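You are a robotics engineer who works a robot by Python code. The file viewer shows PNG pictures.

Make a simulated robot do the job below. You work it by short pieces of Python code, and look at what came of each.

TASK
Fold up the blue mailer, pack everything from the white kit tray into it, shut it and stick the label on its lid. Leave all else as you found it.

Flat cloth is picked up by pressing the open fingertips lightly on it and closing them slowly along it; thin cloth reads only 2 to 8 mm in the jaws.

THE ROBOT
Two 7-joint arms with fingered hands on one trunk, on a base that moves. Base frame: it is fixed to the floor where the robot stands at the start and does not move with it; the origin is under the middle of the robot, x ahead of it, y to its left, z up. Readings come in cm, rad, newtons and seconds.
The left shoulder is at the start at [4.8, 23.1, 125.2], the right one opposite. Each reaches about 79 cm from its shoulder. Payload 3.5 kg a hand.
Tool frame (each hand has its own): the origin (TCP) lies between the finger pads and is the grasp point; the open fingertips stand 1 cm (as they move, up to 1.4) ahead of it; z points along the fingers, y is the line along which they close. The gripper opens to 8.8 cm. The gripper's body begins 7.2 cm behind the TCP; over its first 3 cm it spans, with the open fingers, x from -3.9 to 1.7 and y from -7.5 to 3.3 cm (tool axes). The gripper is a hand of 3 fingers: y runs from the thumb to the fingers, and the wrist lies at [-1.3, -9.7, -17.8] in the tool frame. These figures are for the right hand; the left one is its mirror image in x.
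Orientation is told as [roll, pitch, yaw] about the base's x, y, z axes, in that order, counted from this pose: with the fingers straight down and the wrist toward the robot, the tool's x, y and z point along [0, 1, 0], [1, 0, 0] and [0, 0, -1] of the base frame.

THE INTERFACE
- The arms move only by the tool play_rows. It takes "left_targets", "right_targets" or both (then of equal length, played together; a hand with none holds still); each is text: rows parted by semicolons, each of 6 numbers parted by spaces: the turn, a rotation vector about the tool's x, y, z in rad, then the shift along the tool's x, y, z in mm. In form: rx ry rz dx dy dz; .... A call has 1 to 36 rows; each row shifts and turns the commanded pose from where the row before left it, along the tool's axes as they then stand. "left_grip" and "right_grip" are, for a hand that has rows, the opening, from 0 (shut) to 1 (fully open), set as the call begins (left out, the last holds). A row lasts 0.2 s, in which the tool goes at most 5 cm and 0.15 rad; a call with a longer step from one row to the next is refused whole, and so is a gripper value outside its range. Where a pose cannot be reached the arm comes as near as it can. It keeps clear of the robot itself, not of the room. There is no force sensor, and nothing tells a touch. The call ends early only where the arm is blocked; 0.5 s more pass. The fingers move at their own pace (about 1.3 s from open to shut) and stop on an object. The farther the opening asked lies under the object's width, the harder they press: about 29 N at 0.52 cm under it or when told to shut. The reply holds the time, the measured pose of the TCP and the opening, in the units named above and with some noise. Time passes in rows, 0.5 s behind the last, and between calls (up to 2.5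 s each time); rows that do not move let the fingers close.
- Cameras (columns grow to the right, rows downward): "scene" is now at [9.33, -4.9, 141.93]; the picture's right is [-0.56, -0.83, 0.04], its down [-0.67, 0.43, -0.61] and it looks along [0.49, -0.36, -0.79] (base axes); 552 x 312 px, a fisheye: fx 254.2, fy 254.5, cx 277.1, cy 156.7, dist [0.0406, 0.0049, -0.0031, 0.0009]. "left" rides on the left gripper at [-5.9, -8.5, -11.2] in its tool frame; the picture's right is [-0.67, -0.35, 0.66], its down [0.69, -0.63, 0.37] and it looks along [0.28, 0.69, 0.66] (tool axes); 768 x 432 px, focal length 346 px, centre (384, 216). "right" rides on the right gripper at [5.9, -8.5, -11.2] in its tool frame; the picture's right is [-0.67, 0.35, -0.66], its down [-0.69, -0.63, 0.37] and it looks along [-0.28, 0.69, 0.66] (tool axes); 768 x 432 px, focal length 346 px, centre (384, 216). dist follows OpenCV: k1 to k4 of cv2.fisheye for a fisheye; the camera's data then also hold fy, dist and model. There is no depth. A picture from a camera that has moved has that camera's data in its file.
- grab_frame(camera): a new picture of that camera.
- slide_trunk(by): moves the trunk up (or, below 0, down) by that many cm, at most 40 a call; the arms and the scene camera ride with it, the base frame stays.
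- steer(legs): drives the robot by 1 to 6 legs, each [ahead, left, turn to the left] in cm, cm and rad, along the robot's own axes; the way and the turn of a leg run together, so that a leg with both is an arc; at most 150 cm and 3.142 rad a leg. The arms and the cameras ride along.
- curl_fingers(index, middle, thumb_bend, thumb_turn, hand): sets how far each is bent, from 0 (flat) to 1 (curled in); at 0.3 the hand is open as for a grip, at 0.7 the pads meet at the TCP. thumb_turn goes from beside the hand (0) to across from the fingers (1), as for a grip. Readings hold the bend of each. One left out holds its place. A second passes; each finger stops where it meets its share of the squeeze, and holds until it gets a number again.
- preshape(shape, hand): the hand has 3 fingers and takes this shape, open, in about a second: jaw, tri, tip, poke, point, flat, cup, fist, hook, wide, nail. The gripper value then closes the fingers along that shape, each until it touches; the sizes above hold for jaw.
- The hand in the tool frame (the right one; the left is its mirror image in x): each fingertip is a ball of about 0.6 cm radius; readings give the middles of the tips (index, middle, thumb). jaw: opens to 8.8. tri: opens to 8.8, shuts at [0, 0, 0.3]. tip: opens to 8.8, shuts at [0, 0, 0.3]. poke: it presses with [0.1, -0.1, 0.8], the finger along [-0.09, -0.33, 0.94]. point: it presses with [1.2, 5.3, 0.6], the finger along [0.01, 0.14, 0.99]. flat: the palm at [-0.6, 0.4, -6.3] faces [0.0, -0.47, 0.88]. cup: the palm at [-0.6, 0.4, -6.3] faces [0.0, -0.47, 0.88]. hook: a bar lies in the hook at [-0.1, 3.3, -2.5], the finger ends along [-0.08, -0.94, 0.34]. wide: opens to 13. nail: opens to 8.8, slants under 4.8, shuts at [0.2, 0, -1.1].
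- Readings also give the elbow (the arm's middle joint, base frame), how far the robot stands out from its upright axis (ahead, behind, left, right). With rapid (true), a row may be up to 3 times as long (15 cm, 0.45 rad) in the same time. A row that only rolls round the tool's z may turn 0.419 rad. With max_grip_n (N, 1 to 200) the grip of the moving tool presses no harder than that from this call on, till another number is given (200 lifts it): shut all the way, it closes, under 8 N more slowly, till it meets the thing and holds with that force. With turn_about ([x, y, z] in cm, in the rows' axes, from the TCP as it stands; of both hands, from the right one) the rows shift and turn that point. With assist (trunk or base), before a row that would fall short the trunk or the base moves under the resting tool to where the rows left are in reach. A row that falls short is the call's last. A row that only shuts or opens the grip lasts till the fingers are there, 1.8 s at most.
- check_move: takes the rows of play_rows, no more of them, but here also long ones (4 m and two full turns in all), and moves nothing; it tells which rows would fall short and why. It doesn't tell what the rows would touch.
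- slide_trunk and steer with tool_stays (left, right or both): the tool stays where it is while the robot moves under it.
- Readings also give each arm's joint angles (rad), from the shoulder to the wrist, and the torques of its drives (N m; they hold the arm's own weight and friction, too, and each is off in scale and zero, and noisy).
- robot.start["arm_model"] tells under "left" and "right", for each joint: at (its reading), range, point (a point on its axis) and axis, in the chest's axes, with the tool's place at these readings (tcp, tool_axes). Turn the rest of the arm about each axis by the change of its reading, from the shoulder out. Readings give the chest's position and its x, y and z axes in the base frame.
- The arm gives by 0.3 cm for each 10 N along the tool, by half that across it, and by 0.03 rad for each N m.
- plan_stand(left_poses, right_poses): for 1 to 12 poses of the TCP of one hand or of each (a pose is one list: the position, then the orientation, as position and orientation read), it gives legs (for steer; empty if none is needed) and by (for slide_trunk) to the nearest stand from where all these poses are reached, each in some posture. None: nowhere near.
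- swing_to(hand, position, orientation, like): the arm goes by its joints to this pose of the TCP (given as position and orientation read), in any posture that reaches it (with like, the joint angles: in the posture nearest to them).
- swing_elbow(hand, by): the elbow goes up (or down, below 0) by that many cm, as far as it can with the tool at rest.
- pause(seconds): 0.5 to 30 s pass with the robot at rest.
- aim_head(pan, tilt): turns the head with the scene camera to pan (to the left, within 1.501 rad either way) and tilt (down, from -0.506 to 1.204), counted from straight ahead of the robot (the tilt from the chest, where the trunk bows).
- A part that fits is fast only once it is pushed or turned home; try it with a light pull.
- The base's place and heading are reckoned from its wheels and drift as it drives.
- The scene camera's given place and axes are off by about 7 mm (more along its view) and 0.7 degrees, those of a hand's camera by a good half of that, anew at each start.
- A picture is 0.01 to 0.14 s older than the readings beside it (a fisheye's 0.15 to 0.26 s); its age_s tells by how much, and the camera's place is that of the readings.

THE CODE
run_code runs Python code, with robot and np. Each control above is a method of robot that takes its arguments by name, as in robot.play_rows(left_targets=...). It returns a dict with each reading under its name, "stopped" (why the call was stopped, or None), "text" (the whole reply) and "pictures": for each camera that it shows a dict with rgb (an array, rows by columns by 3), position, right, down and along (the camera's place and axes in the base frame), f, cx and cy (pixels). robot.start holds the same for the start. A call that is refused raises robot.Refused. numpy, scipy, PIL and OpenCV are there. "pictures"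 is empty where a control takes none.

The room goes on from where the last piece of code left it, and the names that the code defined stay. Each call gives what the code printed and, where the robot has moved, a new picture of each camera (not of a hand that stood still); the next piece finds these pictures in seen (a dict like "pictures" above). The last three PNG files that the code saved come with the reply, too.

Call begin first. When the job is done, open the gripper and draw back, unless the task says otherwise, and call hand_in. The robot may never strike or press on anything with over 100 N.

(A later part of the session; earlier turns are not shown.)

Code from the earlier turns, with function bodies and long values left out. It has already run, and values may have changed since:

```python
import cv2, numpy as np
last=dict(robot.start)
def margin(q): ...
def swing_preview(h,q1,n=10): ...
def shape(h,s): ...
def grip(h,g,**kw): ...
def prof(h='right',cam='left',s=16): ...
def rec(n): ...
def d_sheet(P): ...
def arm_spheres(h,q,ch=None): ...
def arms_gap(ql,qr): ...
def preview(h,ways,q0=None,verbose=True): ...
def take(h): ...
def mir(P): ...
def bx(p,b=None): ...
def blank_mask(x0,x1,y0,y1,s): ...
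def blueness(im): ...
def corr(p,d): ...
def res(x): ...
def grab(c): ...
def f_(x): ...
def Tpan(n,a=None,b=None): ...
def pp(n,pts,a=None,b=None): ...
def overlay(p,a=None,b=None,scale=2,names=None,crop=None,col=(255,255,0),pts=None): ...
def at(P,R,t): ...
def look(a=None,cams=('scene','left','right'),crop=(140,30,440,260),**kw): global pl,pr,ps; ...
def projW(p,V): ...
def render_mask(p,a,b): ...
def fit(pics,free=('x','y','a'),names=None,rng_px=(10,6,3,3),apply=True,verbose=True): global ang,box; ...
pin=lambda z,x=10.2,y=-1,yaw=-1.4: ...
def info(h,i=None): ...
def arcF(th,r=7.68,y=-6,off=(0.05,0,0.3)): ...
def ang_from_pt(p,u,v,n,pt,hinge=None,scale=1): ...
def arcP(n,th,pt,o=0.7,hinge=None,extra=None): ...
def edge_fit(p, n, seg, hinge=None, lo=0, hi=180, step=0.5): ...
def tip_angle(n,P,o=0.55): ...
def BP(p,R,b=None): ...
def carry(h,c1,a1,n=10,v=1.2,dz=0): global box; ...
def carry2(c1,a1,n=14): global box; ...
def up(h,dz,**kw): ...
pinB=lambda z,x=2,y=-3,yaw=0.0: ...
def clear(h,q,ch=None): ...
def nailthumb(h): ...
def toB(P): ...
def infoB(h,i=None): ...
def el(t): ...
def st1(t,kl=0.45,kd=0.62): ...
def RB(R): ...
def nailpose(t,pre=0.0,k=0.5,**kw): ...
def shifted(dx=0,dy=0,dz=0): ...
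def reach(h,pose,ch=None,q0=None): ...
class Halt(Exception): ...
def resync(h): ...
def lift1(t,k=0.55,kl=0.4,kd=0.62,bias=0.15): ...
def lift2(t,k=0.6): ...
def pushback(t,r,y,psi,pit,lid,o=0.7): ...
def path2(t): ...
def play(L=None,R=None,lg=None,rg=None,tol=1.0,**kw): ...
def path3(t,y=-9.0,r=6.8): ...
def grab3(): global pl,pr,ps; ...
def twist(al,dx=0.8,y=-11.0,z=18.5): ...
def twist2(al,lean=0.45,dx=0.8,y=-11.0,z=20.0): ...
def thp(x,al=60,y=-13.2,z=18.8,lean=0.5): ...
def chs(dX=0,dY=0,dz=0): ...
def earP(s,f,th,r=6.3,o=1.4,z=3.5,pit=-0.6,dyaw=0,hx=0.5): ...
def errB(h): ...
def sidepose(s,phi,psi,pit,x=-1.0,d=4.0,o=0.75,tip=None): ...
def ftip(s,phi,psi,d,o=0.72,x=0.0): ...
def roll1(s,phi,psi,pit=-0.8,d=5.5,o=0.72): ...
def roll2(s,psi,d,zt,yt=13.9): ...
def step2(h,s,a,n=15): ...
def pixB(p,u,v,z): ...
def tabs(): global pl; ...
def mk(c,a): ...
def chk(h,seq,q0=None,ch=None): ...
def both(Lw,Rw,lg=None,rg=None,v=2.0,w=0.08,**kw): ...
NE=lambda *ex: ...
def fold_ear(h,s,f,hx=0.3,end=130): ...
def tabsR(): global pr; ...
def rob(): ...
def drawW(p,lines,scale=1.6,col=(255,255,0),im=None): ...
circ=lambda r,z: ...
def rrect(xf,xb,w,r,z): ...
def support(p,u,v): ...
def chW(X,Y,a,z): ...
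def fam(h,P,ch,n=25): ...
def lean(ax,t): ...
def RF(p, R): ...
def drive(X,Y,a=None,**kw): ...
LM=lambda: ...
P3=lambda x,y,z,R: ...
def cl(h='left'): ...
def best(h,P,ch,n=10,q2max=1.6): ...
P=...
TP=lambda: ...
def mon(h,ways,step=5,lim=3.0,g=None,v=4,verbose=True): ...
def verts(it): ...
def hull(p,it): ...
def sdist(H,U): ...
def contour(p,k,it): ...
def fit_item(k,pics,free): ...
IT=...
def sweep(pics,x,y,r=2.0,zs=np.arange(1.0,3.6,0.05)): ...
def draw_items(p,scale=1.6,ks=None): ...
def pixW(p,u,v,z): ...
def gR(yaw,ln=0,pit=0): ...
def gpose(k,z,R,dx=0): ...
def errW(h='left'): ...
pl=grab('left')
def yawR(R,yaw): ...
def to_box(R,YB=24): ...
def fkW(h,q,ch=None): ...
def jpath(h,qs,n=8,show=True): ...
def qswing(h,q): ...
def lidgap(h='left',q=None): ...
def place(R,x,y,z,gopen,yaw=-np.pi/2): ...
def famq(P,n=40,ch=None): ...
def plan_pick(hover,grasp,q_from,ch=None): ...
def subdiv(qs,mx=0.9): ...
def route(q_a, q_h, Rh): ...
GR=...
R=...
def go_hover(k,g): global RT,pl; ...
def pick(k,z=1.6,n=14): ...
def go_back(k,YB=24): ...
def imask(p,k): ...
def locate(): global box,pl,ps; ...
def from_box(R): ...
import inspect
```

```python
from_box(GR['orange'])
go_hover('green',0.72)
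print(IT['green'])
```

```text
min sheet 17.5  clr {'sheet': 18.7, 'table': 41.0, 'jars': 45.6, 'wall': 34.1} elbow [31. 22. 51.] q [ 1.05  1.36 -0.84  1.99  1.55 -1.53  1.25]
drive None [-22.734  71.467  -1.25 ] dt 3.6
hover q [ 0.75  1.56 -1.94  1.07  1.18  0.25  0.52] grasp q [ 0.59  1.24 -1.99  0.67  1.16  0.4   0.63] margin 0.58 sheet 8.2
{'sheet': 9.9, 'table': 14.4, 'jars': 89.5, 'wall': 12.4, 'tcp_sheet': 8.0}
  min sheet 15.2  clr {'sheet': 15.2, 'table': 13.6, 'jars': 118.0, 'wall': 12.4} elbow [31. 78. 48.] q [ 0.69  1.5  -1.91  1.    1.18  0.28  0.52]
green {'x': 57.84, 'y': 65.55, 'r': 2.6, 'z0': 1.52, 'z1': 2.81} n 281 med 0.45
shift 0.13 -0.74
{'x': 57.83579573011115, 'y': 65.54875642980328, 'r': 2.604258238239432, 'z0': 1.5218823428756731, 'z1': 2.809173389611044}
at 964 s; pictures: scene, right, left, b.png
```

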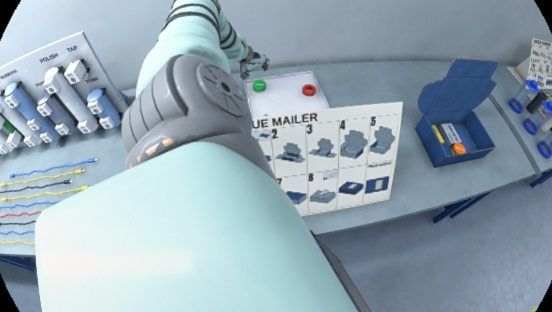

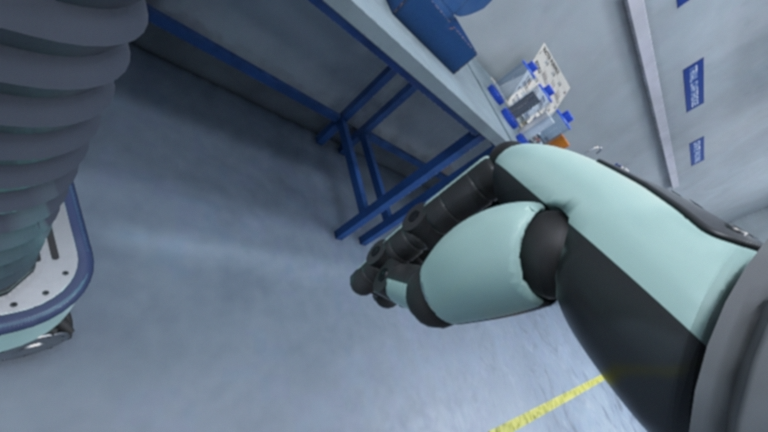

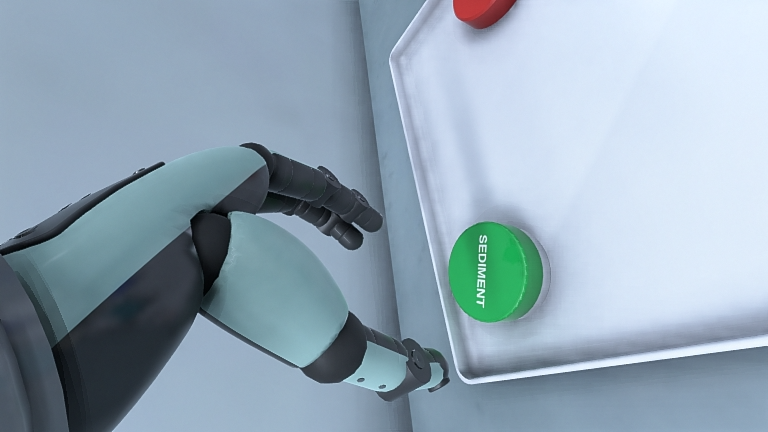

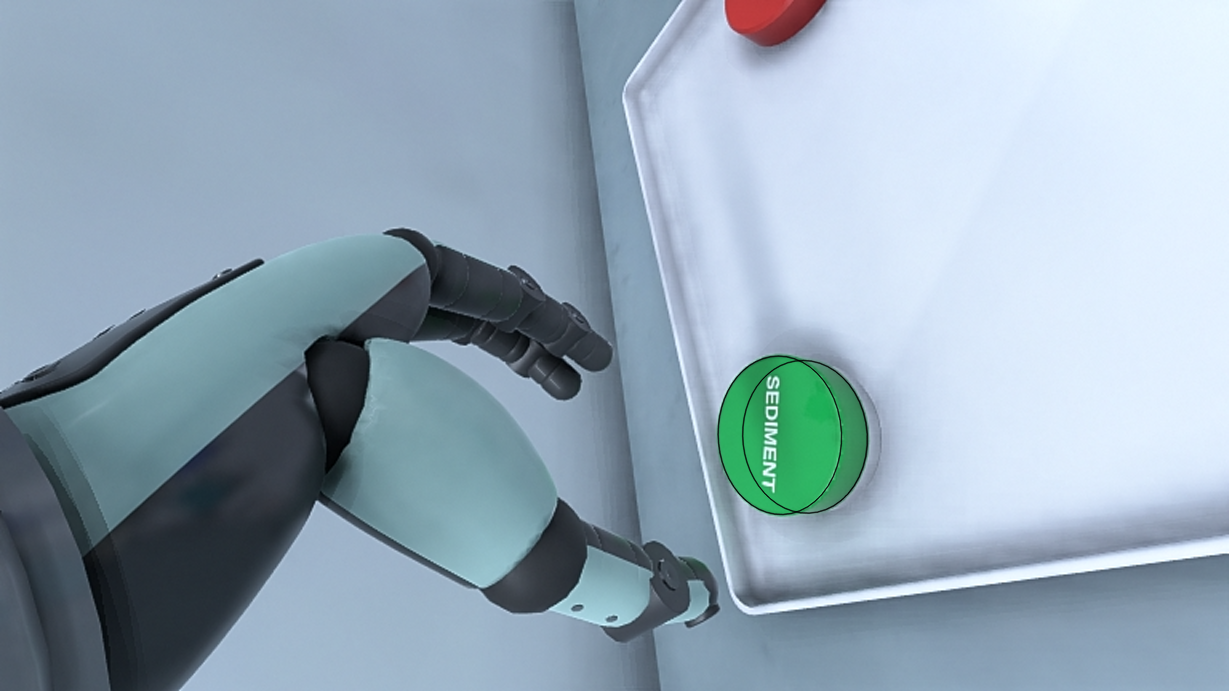

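```python
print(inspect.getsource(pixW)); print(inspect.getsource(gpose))
for uv in [(465,381),(768,345),(390,58),(600,367)]:
    print(uv,np.round(pixW(pl,uv,2.3),2))
P,R=gpose('green',1.8,GR['green'])[:2]
w=0.72*8.8/2
for s in (1,-1): print(P+R@np.array([0,s*(w+0.6),0.3]))
```

```text
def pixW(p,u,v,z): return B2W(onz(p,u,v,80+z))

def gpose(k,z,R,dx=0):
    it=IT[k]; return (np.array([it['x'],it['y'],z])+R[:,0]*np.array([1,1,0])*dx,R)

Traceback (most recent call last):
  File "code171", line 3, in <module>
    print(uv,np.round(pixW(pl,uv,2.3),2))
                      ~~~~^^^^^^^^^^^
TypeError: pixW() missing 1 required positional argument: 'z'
at 964 s; pictures: none, as the robot has not moved
```

```python
for uv in [(465,381),(768,345),(390,58),(600,367)]:
    print(uv,np.round(pixW(pl,*uv,2.3),2))
P,R=gpose('green',1.8,GR['green'])[:2]
w=0.72*8.8/2
for s in (1,-1): print(P+R@np.array([0,s*(w+0.6),0.3]))
```

```text
(465, 381) [61.22 70.89  2.3 ]
(768, 345) [48.67 70.36  2.3 ]
(390, 58) [62.95 44.54  2.3 ]
(600, 367) [53.65 70.64  2.3 ]
[59.632 62.235  1.516]
[56.213 68.951  1.516]
at 964 s; pictures: none, as the robot has not moved
```

```python
pick('green',z=1.85)
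```

```text
min sheet 10.4  clr {'sheet': 10.4, 'table': 8.3, 'jars': 117.1, 'wall': 12.1} elbow [30. 76. 42.] q [ 0.62  1.31 -1.95  0.77  1.14  0.35  0.61]
2.9 [ 0.02 -0.11  0.01]; 2.2 [-0.08  0.01 -0.02]; 1.85 [ 0.06  0.1  -0.1 ]; w 4.66 [ 0.08  0.1  -0.07] z 1.78
  min sheet 15.7  clr {'sheet': 15.7, 'table': 14.7, 'jars': 117.2, 'wall': 12.1} elbow [31. 78. 49.] q [ 0.72  1.55 -1.89  1.05  1.12  0.23  0.57]
w 4.64
at 971 s; pictures: scene, left, c.png
```

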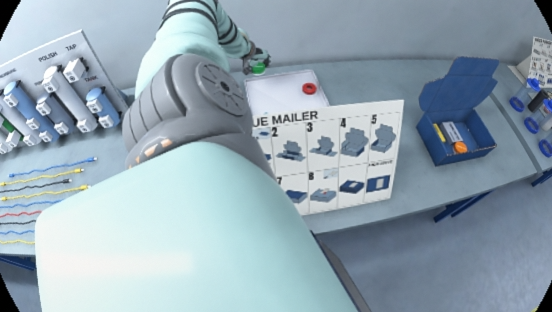

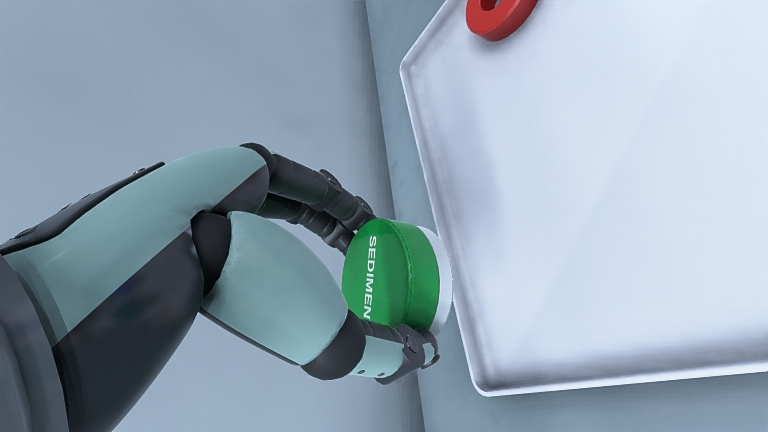

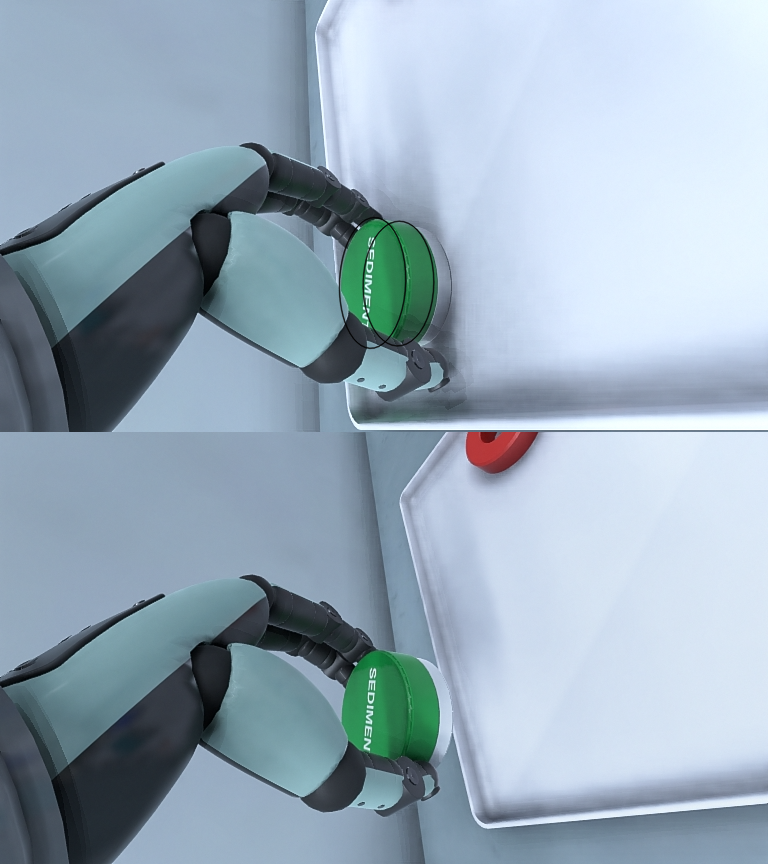

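```python
go_back('green')
```

```text
back from [ 0.72  1.55 -1.89  1.05  1.12  0.23  0.57] hover was [ 0.75  1.56 -1.94  1.07  1.18  0.25  0.52]
w 4.45
drive None [-22.775  21.937  -1.261] dt 3.4
  min sheet 14.3  clr {'sheet': 14.3, 'table': 21.3, 'jars': 52.3, 'wall': 34.0} elbow [31. 30. 48.] q [ 0.44  1.59 -1.03  2.35  0.59 -1.07  1.31]
fit [21.06 -1.84] -0.0155 {} n 288 med 0.31
grey {'x': 24.08, 'y': -2.58, 'L': np.float64(8.87), 'W': np.float64(5.41), 'a': -0.01, 'z0': 0.35, 'z1': 2.4} n 377 med 1.04
shift [-0.15  0.09]
{'c': array([20.881, -2.541]), 'a': -0.011}
at 983 s; pictures: scene, right, left, b.png
```

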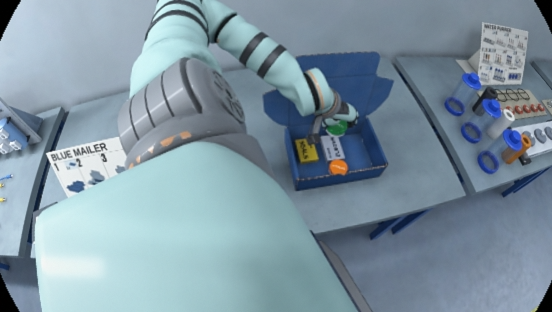

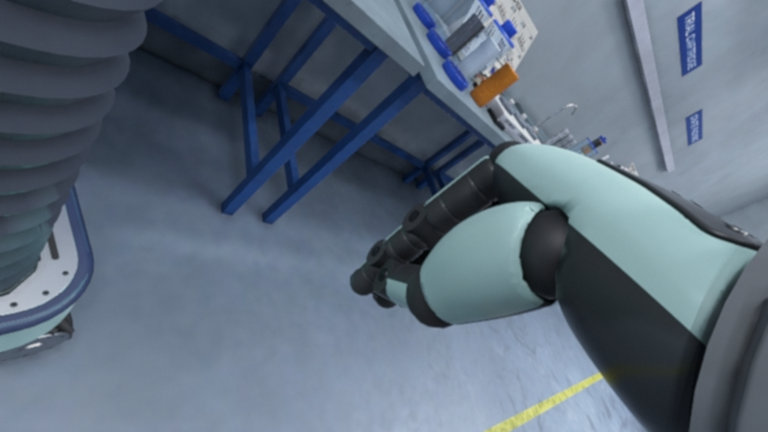

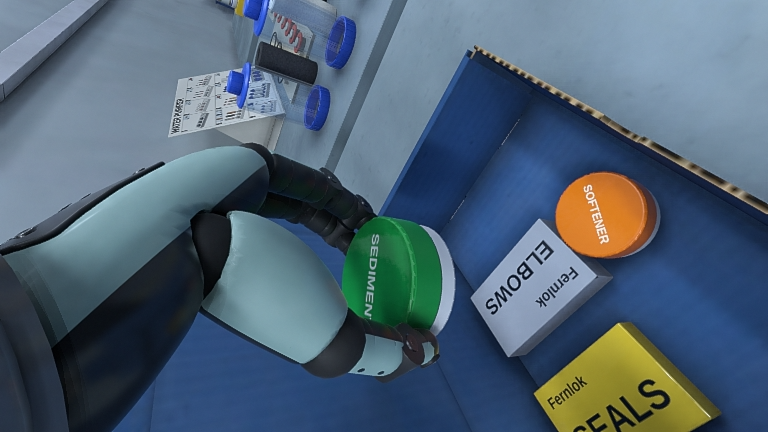

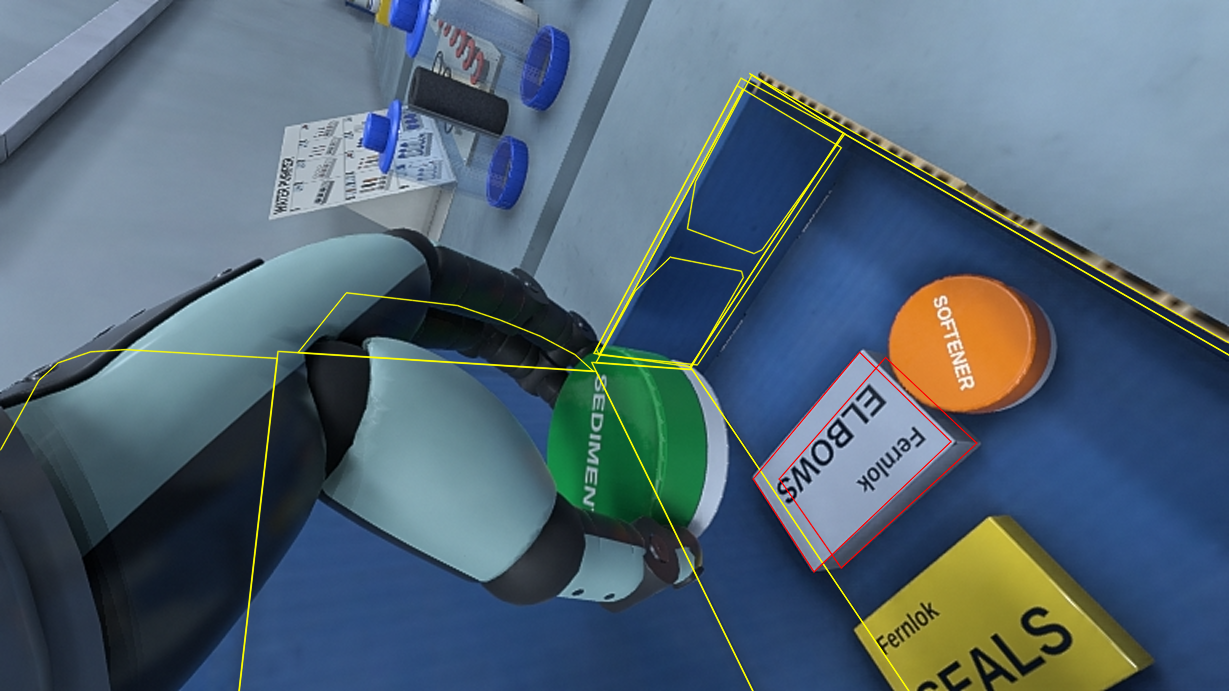

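```python
place(GR['green'],3.4,-6.9,1.55,0.63)
```

```text
min sheet 11.6  clr {'sheet': 11.6, 'table': 15.3, 'jars': 43.0, 'wall': 35.3} elbow [30. 24. 41.] q [ 0.57  1.25 -1.09  1.89  0.61 -0.96  1.08]
lid gap 3.3
lid gap 3.1 [-0.05  0.04 -0.04]
1.6 [ 0.02 -0.07 -0.06]; 0.8 [-0.04 -0.03 -0.04]; 0.3 [-0.05 -0.16 -0.07]; 0.0 [ 0.01 -0.15  0.07]; open 5.82
  min sheet 12.0  clr {'sheet': 13.5, 'table': 21.4, 'jars': 53.3, 'wall': 34.1} elbow [31. 31. 48.] q [ 0.38  1.55 -1.    2.38  0.55 -1.13  1.35]
at 994 s; pictures: scene, left, c.png
```

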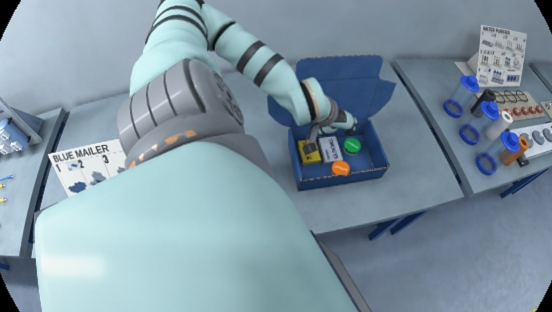

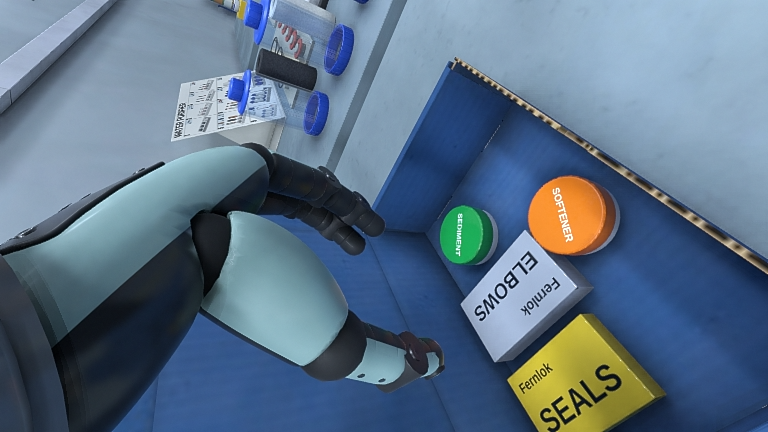

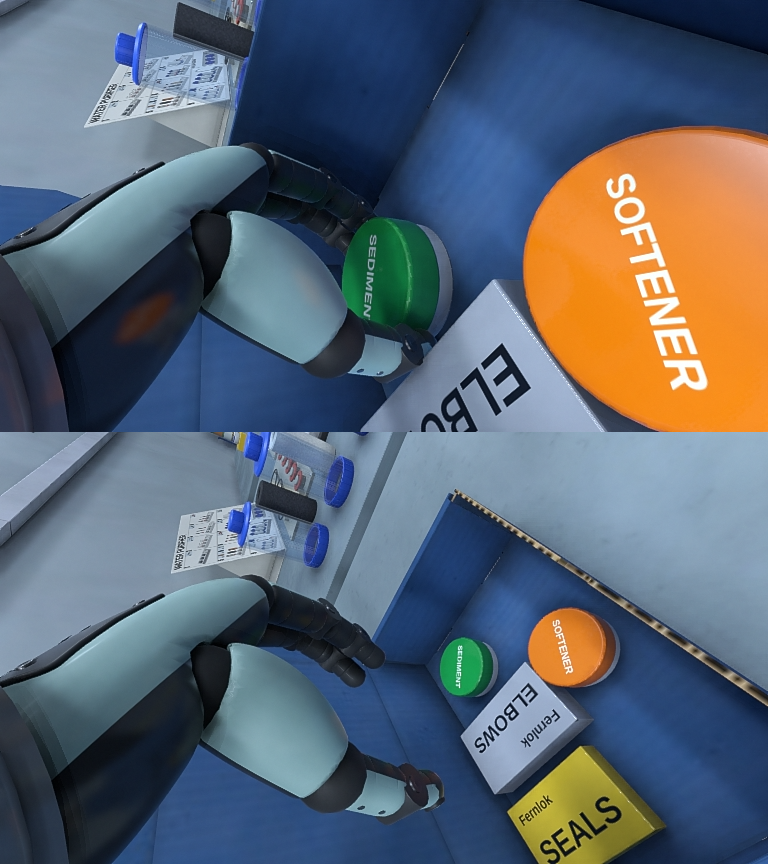

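```python
from_box(GR['green'])
go_hover('ring',0.76)
print(IT['ring'])
```

```text
min sheet 18.2  clr {'sheet': 19.4, 'table': 40.8, 'jars': 45.3, 'wall': 34.2} elbow [31. 22. 52.] q [ 1.    1.45 -0.82  2.04  1.55 -1.47  1.25]
drive None [-22.836  70.81   -1.249] dt 3.6
hover q [ 1.13  1.29 -2.08  1.11  1.03 -0.46  1.93] grasp q [ 0.93  1.02 -2.09  0.72  1.11 -0.28  1.88] margin 0.47 sheet 8.0
{'sheet': 11.0, 'table': 14.9, 'jars': 91.0, 'wall': 14.9, 'tcp_sheet': 8.3}
  min sheet 13.8  clr {'sheet': 13.8, 'table': 14.0, 'jars': 99.3, 'wall': 14.8} elbow [30. 68. 47.] q [ 1.07  1.3  -1.98  1.09  1.02 -0.47  1.9 ]
ring {'x': 53.2, 'y': 47.02, 'r': 2.59, 'z0': 0.78, 'z1': 2.11} n 277 med 0.58
shift 0.4 -0.84
{'x': 53.20000329527779, 'y': 47.01879702004768, 'r': 2.5879862781518663, 'z0': 0.7834829830999182, 'z1': 2.114489298129304}
at 1004 s; pictures: scene, right, left, b.png
```

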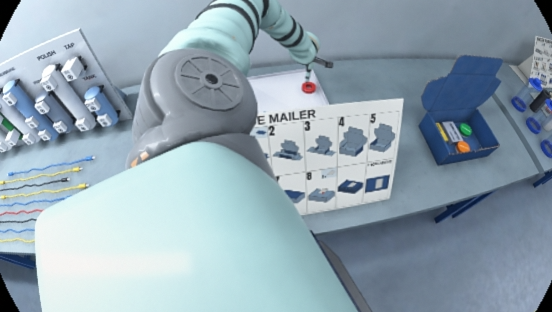

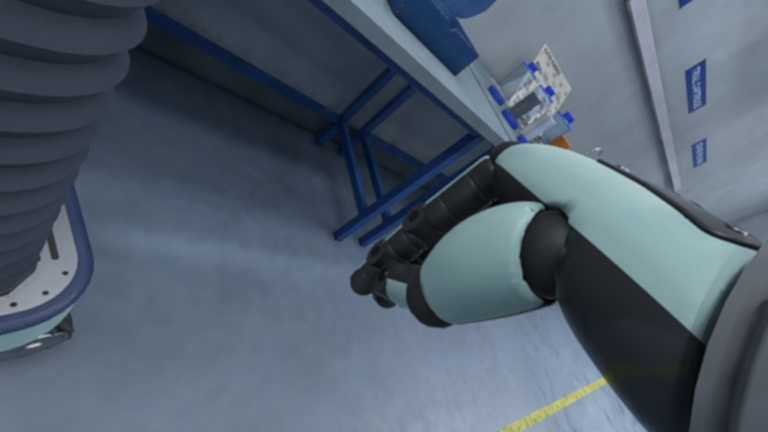

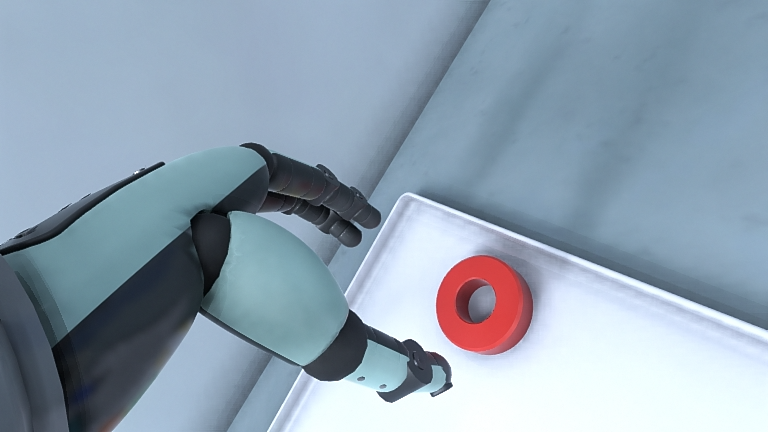

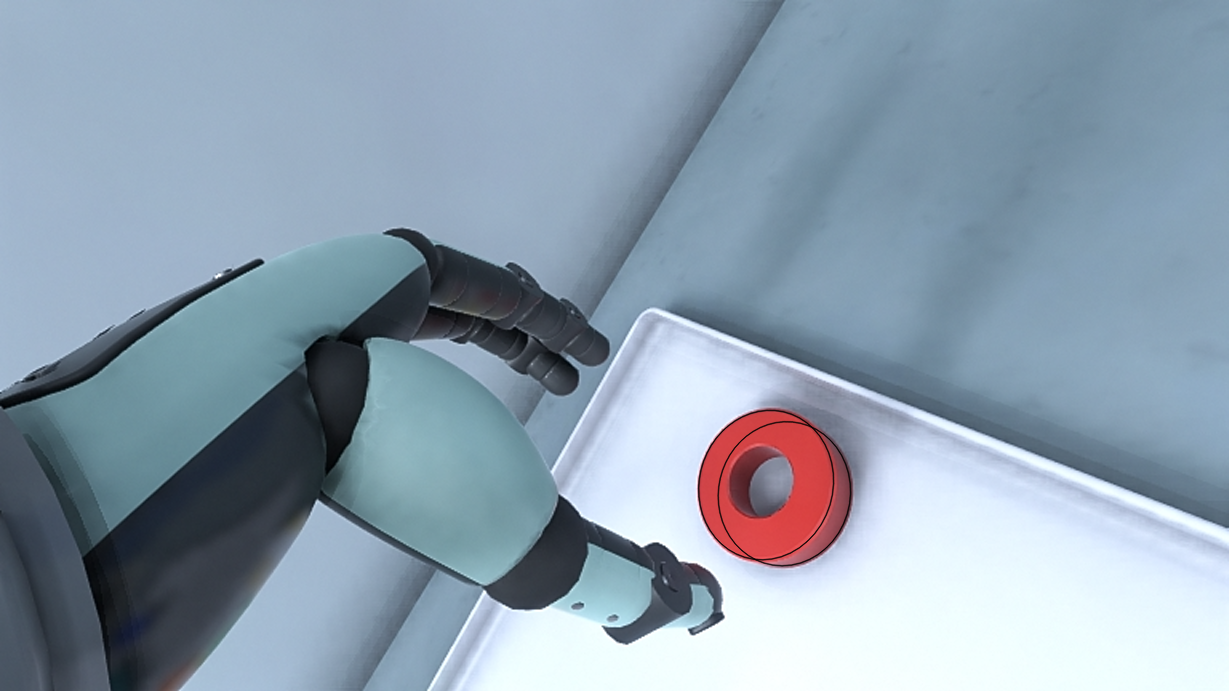

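```python
pick('ring',z=1.6)
assert last['left_gripper_width']>3.8
```

```text
min sheet 9.8  clr {'sheet': 9.8, 'table': 9.0, 'jars': 98.1, 'wall': 14.7} elbow [28. 65. 41.] q [ 0.94  1.08 -1.98  0.78  1.14 -0.35  1.77]
2.9 [-0.23  0.07 -0.12]; 2.2 [ 0.   -0.1   0.06]; 1.6 [-0.11  0.16 -0.07]; w 4.76 [ 0.06 -0.06  0.02] z 1.62
  min sheet 14.2  clr {'sheet': 14.2, 'table': 14.9, 'jars': 98.2, 'wall': 14.4} elbow [30. 67. 47.] q [ 1.08  1.27 -1.99  1.04  1.1  -0.46  1.82]
w 4.54
at 1012 s; pictures: scene, left, c.png
```

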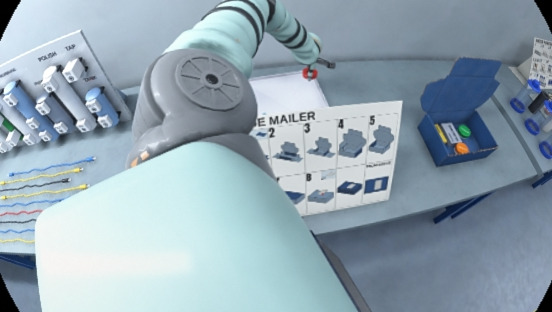

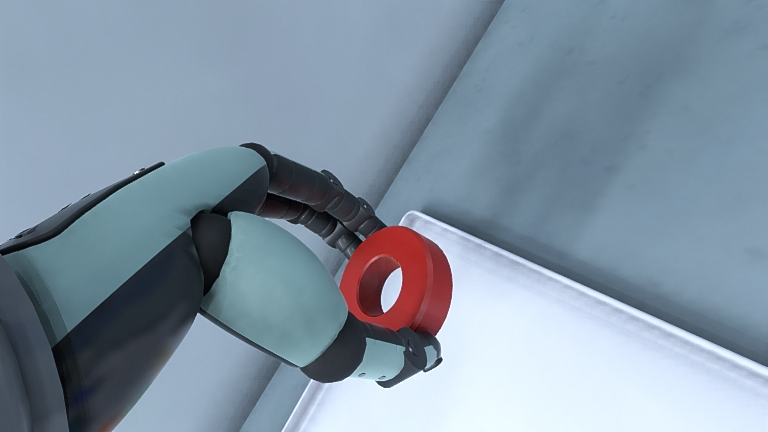

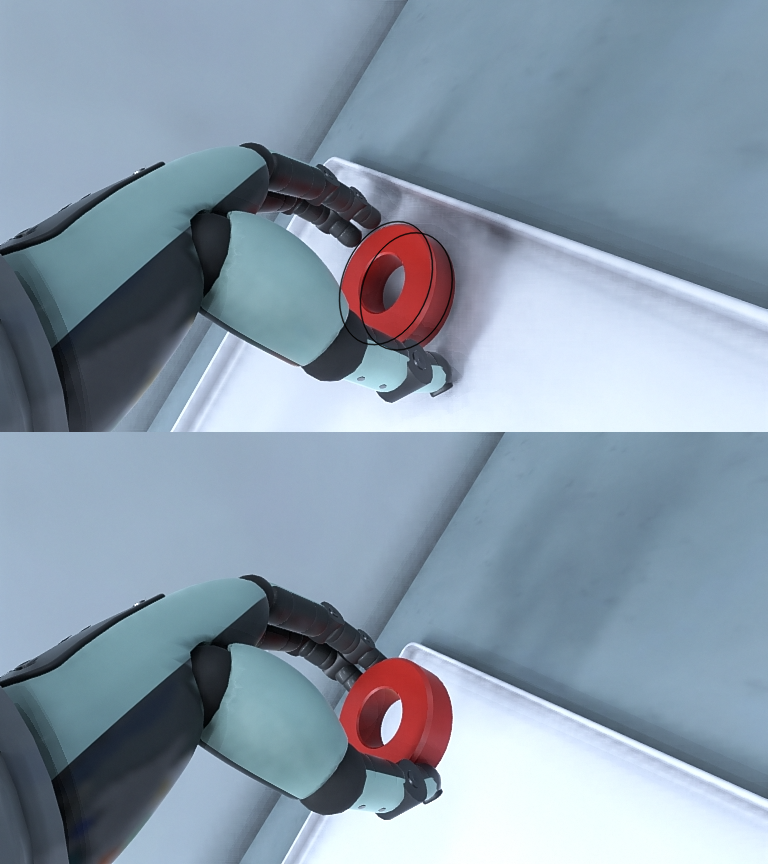

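```python
go_back('ring')
```

```text
back from [ 1.08  1.27 -1.99  1.04  1.1  -0.46  1.82] hover was [ 1.13  1.29 -2.08  1.11  1.03 -0.46  1.93]
w 4.48
drive None [-22.305  22.906  -1.246] dt 3.3
  min sheet 14.1  clr {'sheet': 14.1, 'table': 22.0, 'jars': 52.8, 'wall': 33.7} elbow [31. 34. 49.] q [ 0.3   1.6  -0.86  2.22  0.75 -0.61  1.08]
fit [21.44 -3.07] -0.0254 {} n 287 med 0.3
grey {'x': 24.52, 'y': -2.55, 'L': np.float64(8.87), 'W': np.float64(5.41), 'a': -0.01, 'z0': 0.35, 'z1': 2.4} n 380 med 1.42
shift [0.44 0.02]
{'c': array([21.319, -2.518]), 'a': -0.011}
at 1021 s; pictures: scene, right, left, b.png
```

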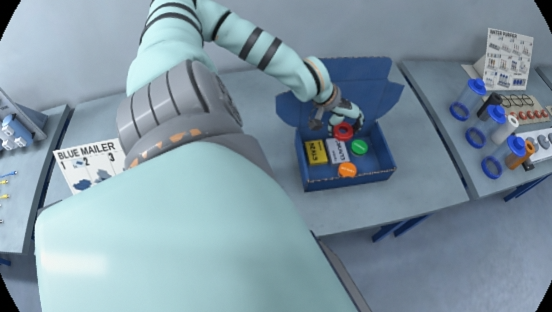

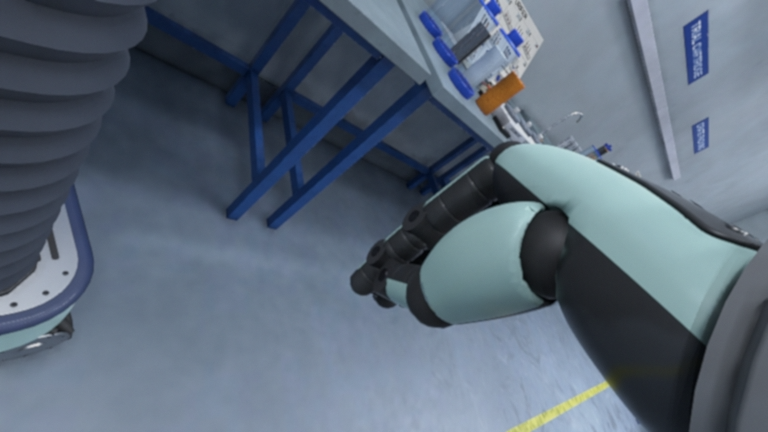

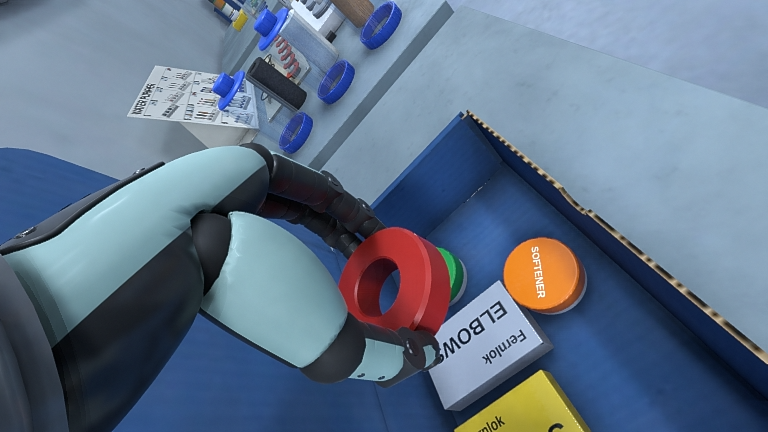

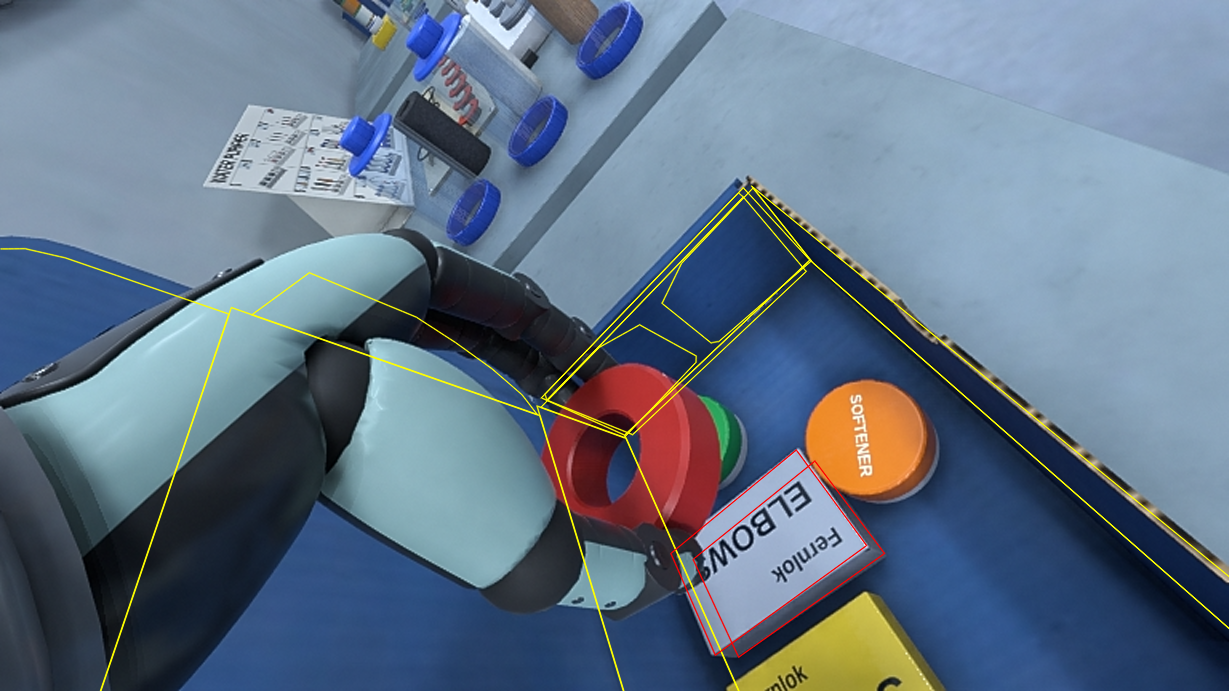

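```python
place(GR['ring'],-3.8,7.2,1.35,0.64)
```

```text
min sheet 6.8  clr {'sheet': 6.8, 'table': 15.9, 'jars': 57.7, 'wall': 35.0} elbow [30. 37. 44.] q [ 0.01  1.47 -0.79  2.25  0.37 -0.64  1.25]
lid gap 8.3
lid gap 6.4 [0.15 0.02 0.11]
1.6 [0.01 0.09 0.12]; 0.8 [0.2  0.2  0.16]; 0.3 [0.21 0.1  0.15]; 0.0 [0.14 0.13 0.17]; open 5.77
  min sheet 9.1  clr {'sheet': 13.7, 'table': 22.2, 'jars': 53.9, 'wall': 33.9} elbow [31. 34. 49.] q [ 0.25  1.62 -0.82  2.26  0.72 -0.61  1.11]
at 1031 s; pictures: scene, left, c.png
```

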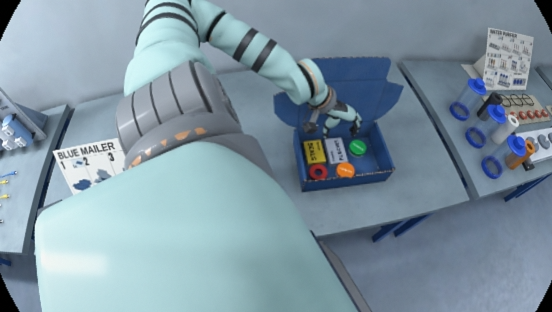

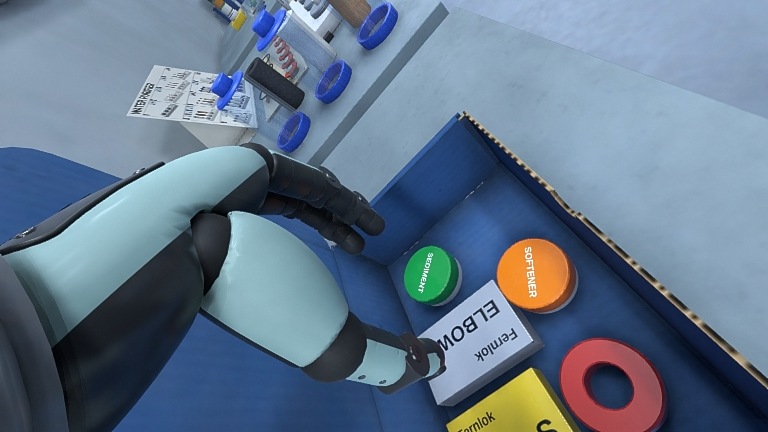

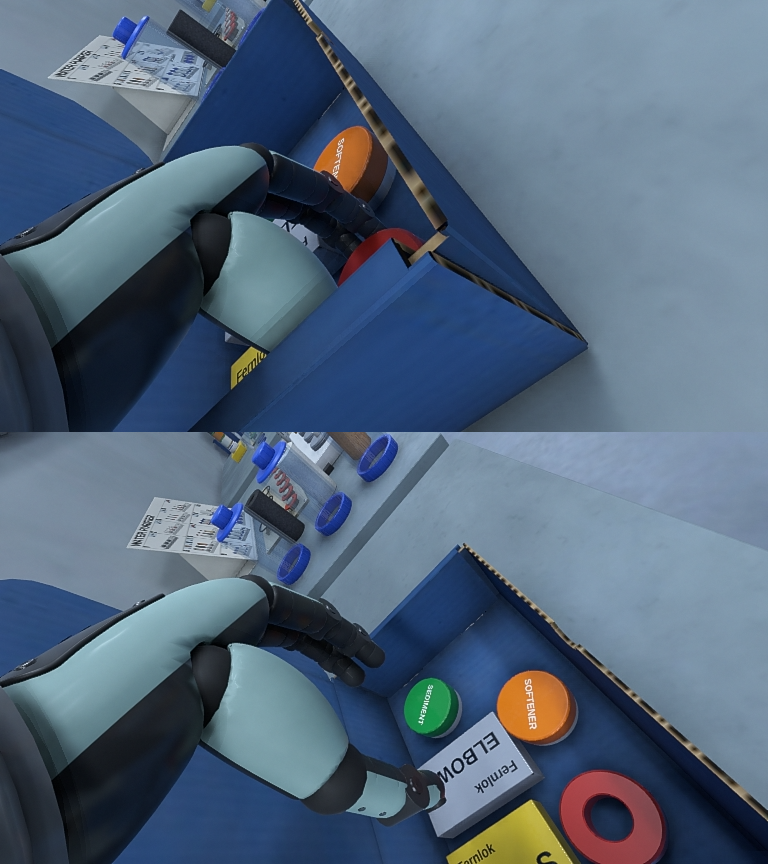

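```python
for k in ('blue','teal'): IT[k]['y']-=0.7; IT[k]['x']+=0.2
from_box(GR['ring'])
go_hover('blue',0.76)
print(IT['blue'])
```

```text
min sheet 17.7  clr {'sheet': 19.2, 'table': 41.0, 'jars': 45.4, 'wall': 33.7} elbow [31. 21. 52.] q [ 1.01  1.36 -0.83  2.01  1.52 -1.51  1.26]
drive None [-21.478  69.845  -1.257] dt 3.6
hover q [ 0.35  1.65 -1.23  1.8   0.9  -0.03  0.55] grasp q [ 0.27  1.4  -1.2   1.54  0.82  0.03  0.49] margin 0.71 sheet 6.1
{'sheet': 6.1, 'table': 14.8, 'jars': 88.5, 'wall': 27.5, 'tcp_sheet': 7.0}
  min sheet 6.5  clr {'sheet': 6.5, 'table': 13.7, 'jars': 106.3, 'wall': 31.5} elbow [31. 81. 49.] q [ 0.24  1.6  -1.1   1.77  0.95 -0.06  0.48]
blue {'x': 33.29, 'y': 53.82, 'r': 2.63, 'z0': 1.29, 'z1': 2.69} n 279 med 0.51
shift 0.43 0.01
{'x': 33.292483593142386, 'y': 53.818505851992434, 'r': 2.631875694449553, 'z0': 1.293518887180901, 'z1': 2.6872033553246713}
at 1045 s; pictures: scene, right, left, b.png
```

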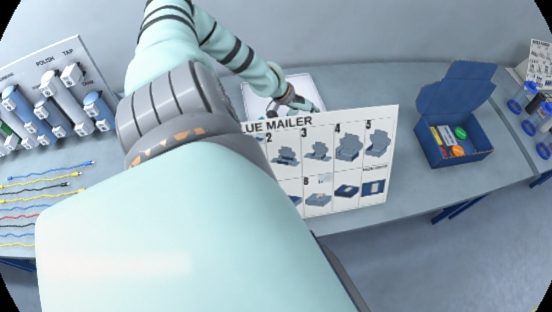

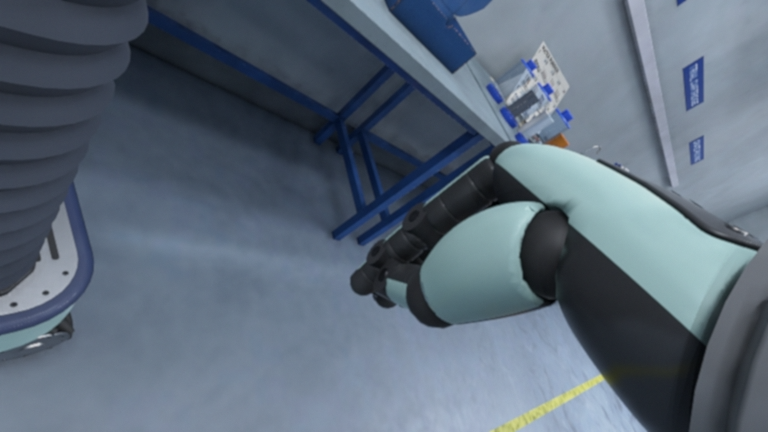

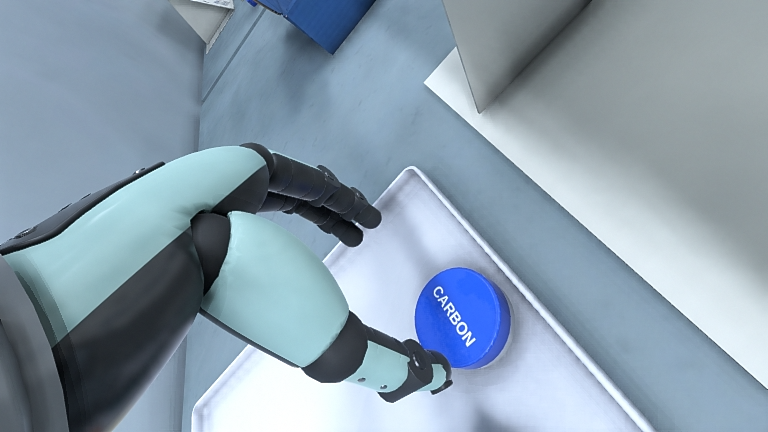

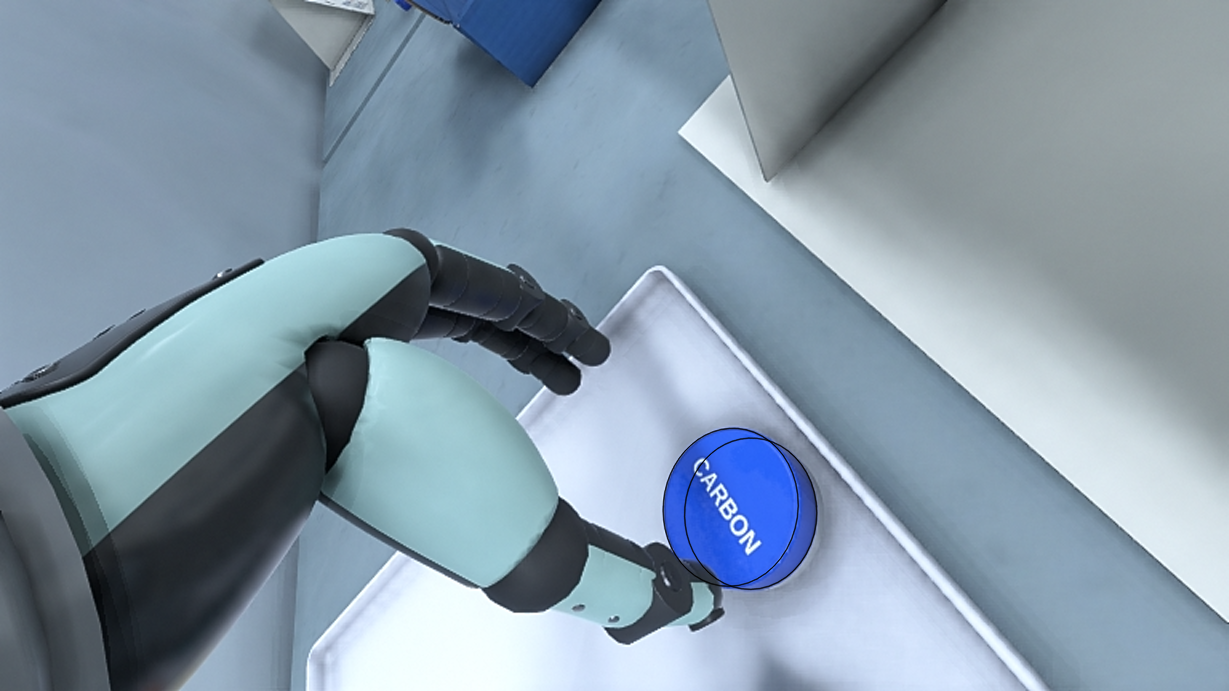

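```python
pick('blue',z=1.8)
assert last['left_gripper_width']>3.8
```

```text
min sheet 7.6  clr {'sheet': 8.3, 'table': 8.7, 'jars': 106.4, 'wall': 30.8} elbow [31. 80. 46.] q [ 0.3   1.47 -1.24  1.6   0.91  0.04  0.43]
2.9 [ 0.07 -0.05  0.04]; 2.2 [0.11 0.04 0.04]; 1.8 [-0.    0.04  0.05]; w 4.77 [0.   0.06 0.03] z 1.83
  min sheet 6.8  clr {'sheet': 6.8, 'table': 14.8, 'jars': 106.1, 'wall': 30.6} elbow [32. 80. 51.] q [ 0.43  1.65 -1.33  1.77  0.94  0.01  0.5 ]
w 4.6
at 1052 s; pictures: scene, left, c.png
```

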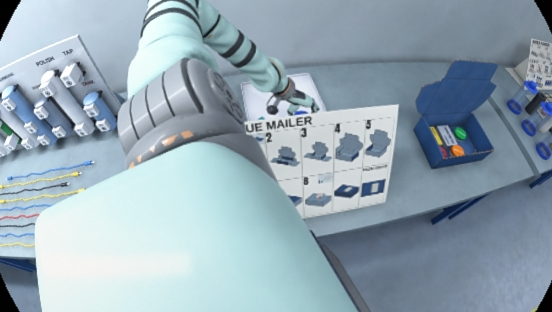

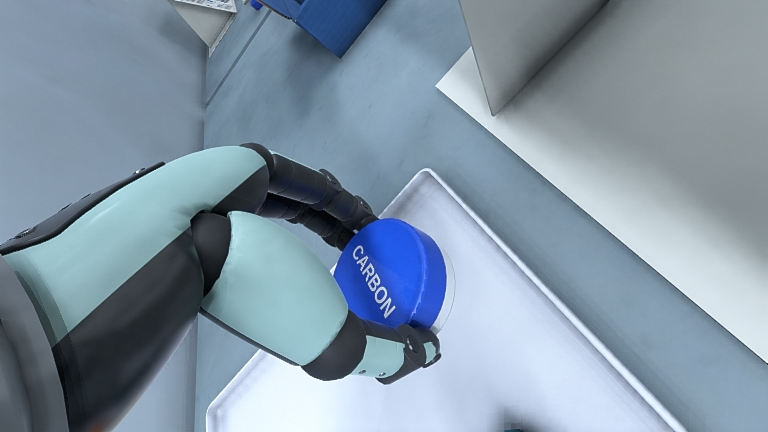

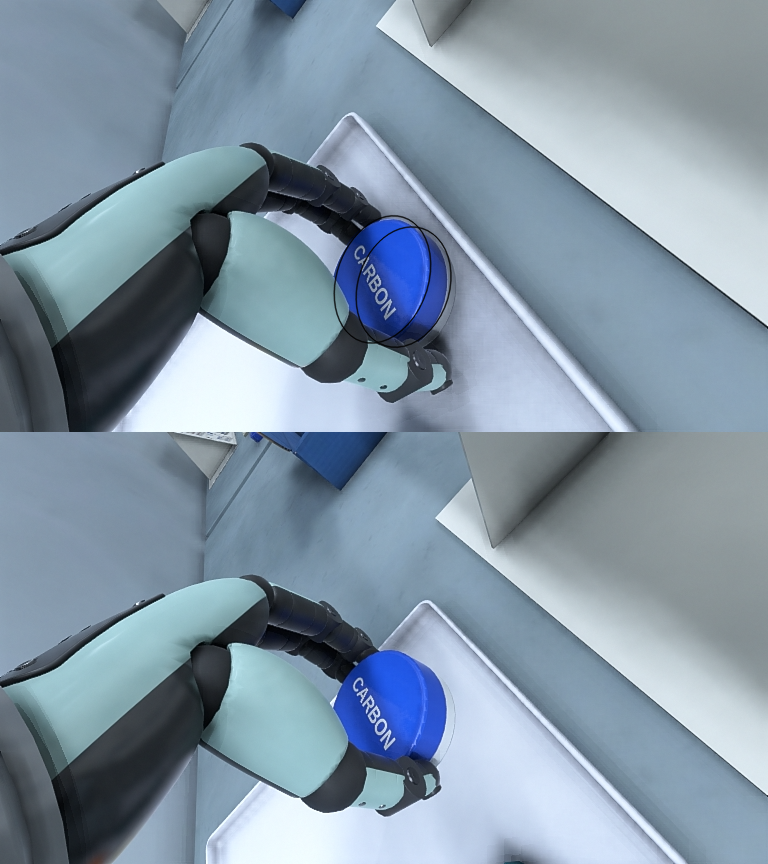

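```python
go_back('blue')
```

```text
back from [ 0.43  1.65 -1.33  1.77  0.94  0.01  0.5 ] hover was [ 0.35  1.65 -1.23  1.8   0.9  -0.03  0.55]
w 4.59
drive None [-22.9    25.068  -1.251] dt 3.5
  min sheet 13.8  clr {'sheet': 13.8, 'table': 21.8, 'jars': 52.4, 'wall': 34.4} elbow [30. 34. 48.] q [ 0.39  1.51 -0.88  2.09  0.97 -0.67  0.88]
fit [21.46 -2.23] -0.0413 {} n 279 med 0.32
grey {'x': 24.6, 'y': -1.68, 'L': np.float64(8.87), 'W': np.float64(5.41), 'a': -0.01, 'z0': 0.35, 'z1': 2.4} n 531 med 2.45
shift [0.08 0.88]
{'c': array([21.396, -1.642]), 'a': -0.011}
at 1064 s; pictures: scene, right, left, b.png
```

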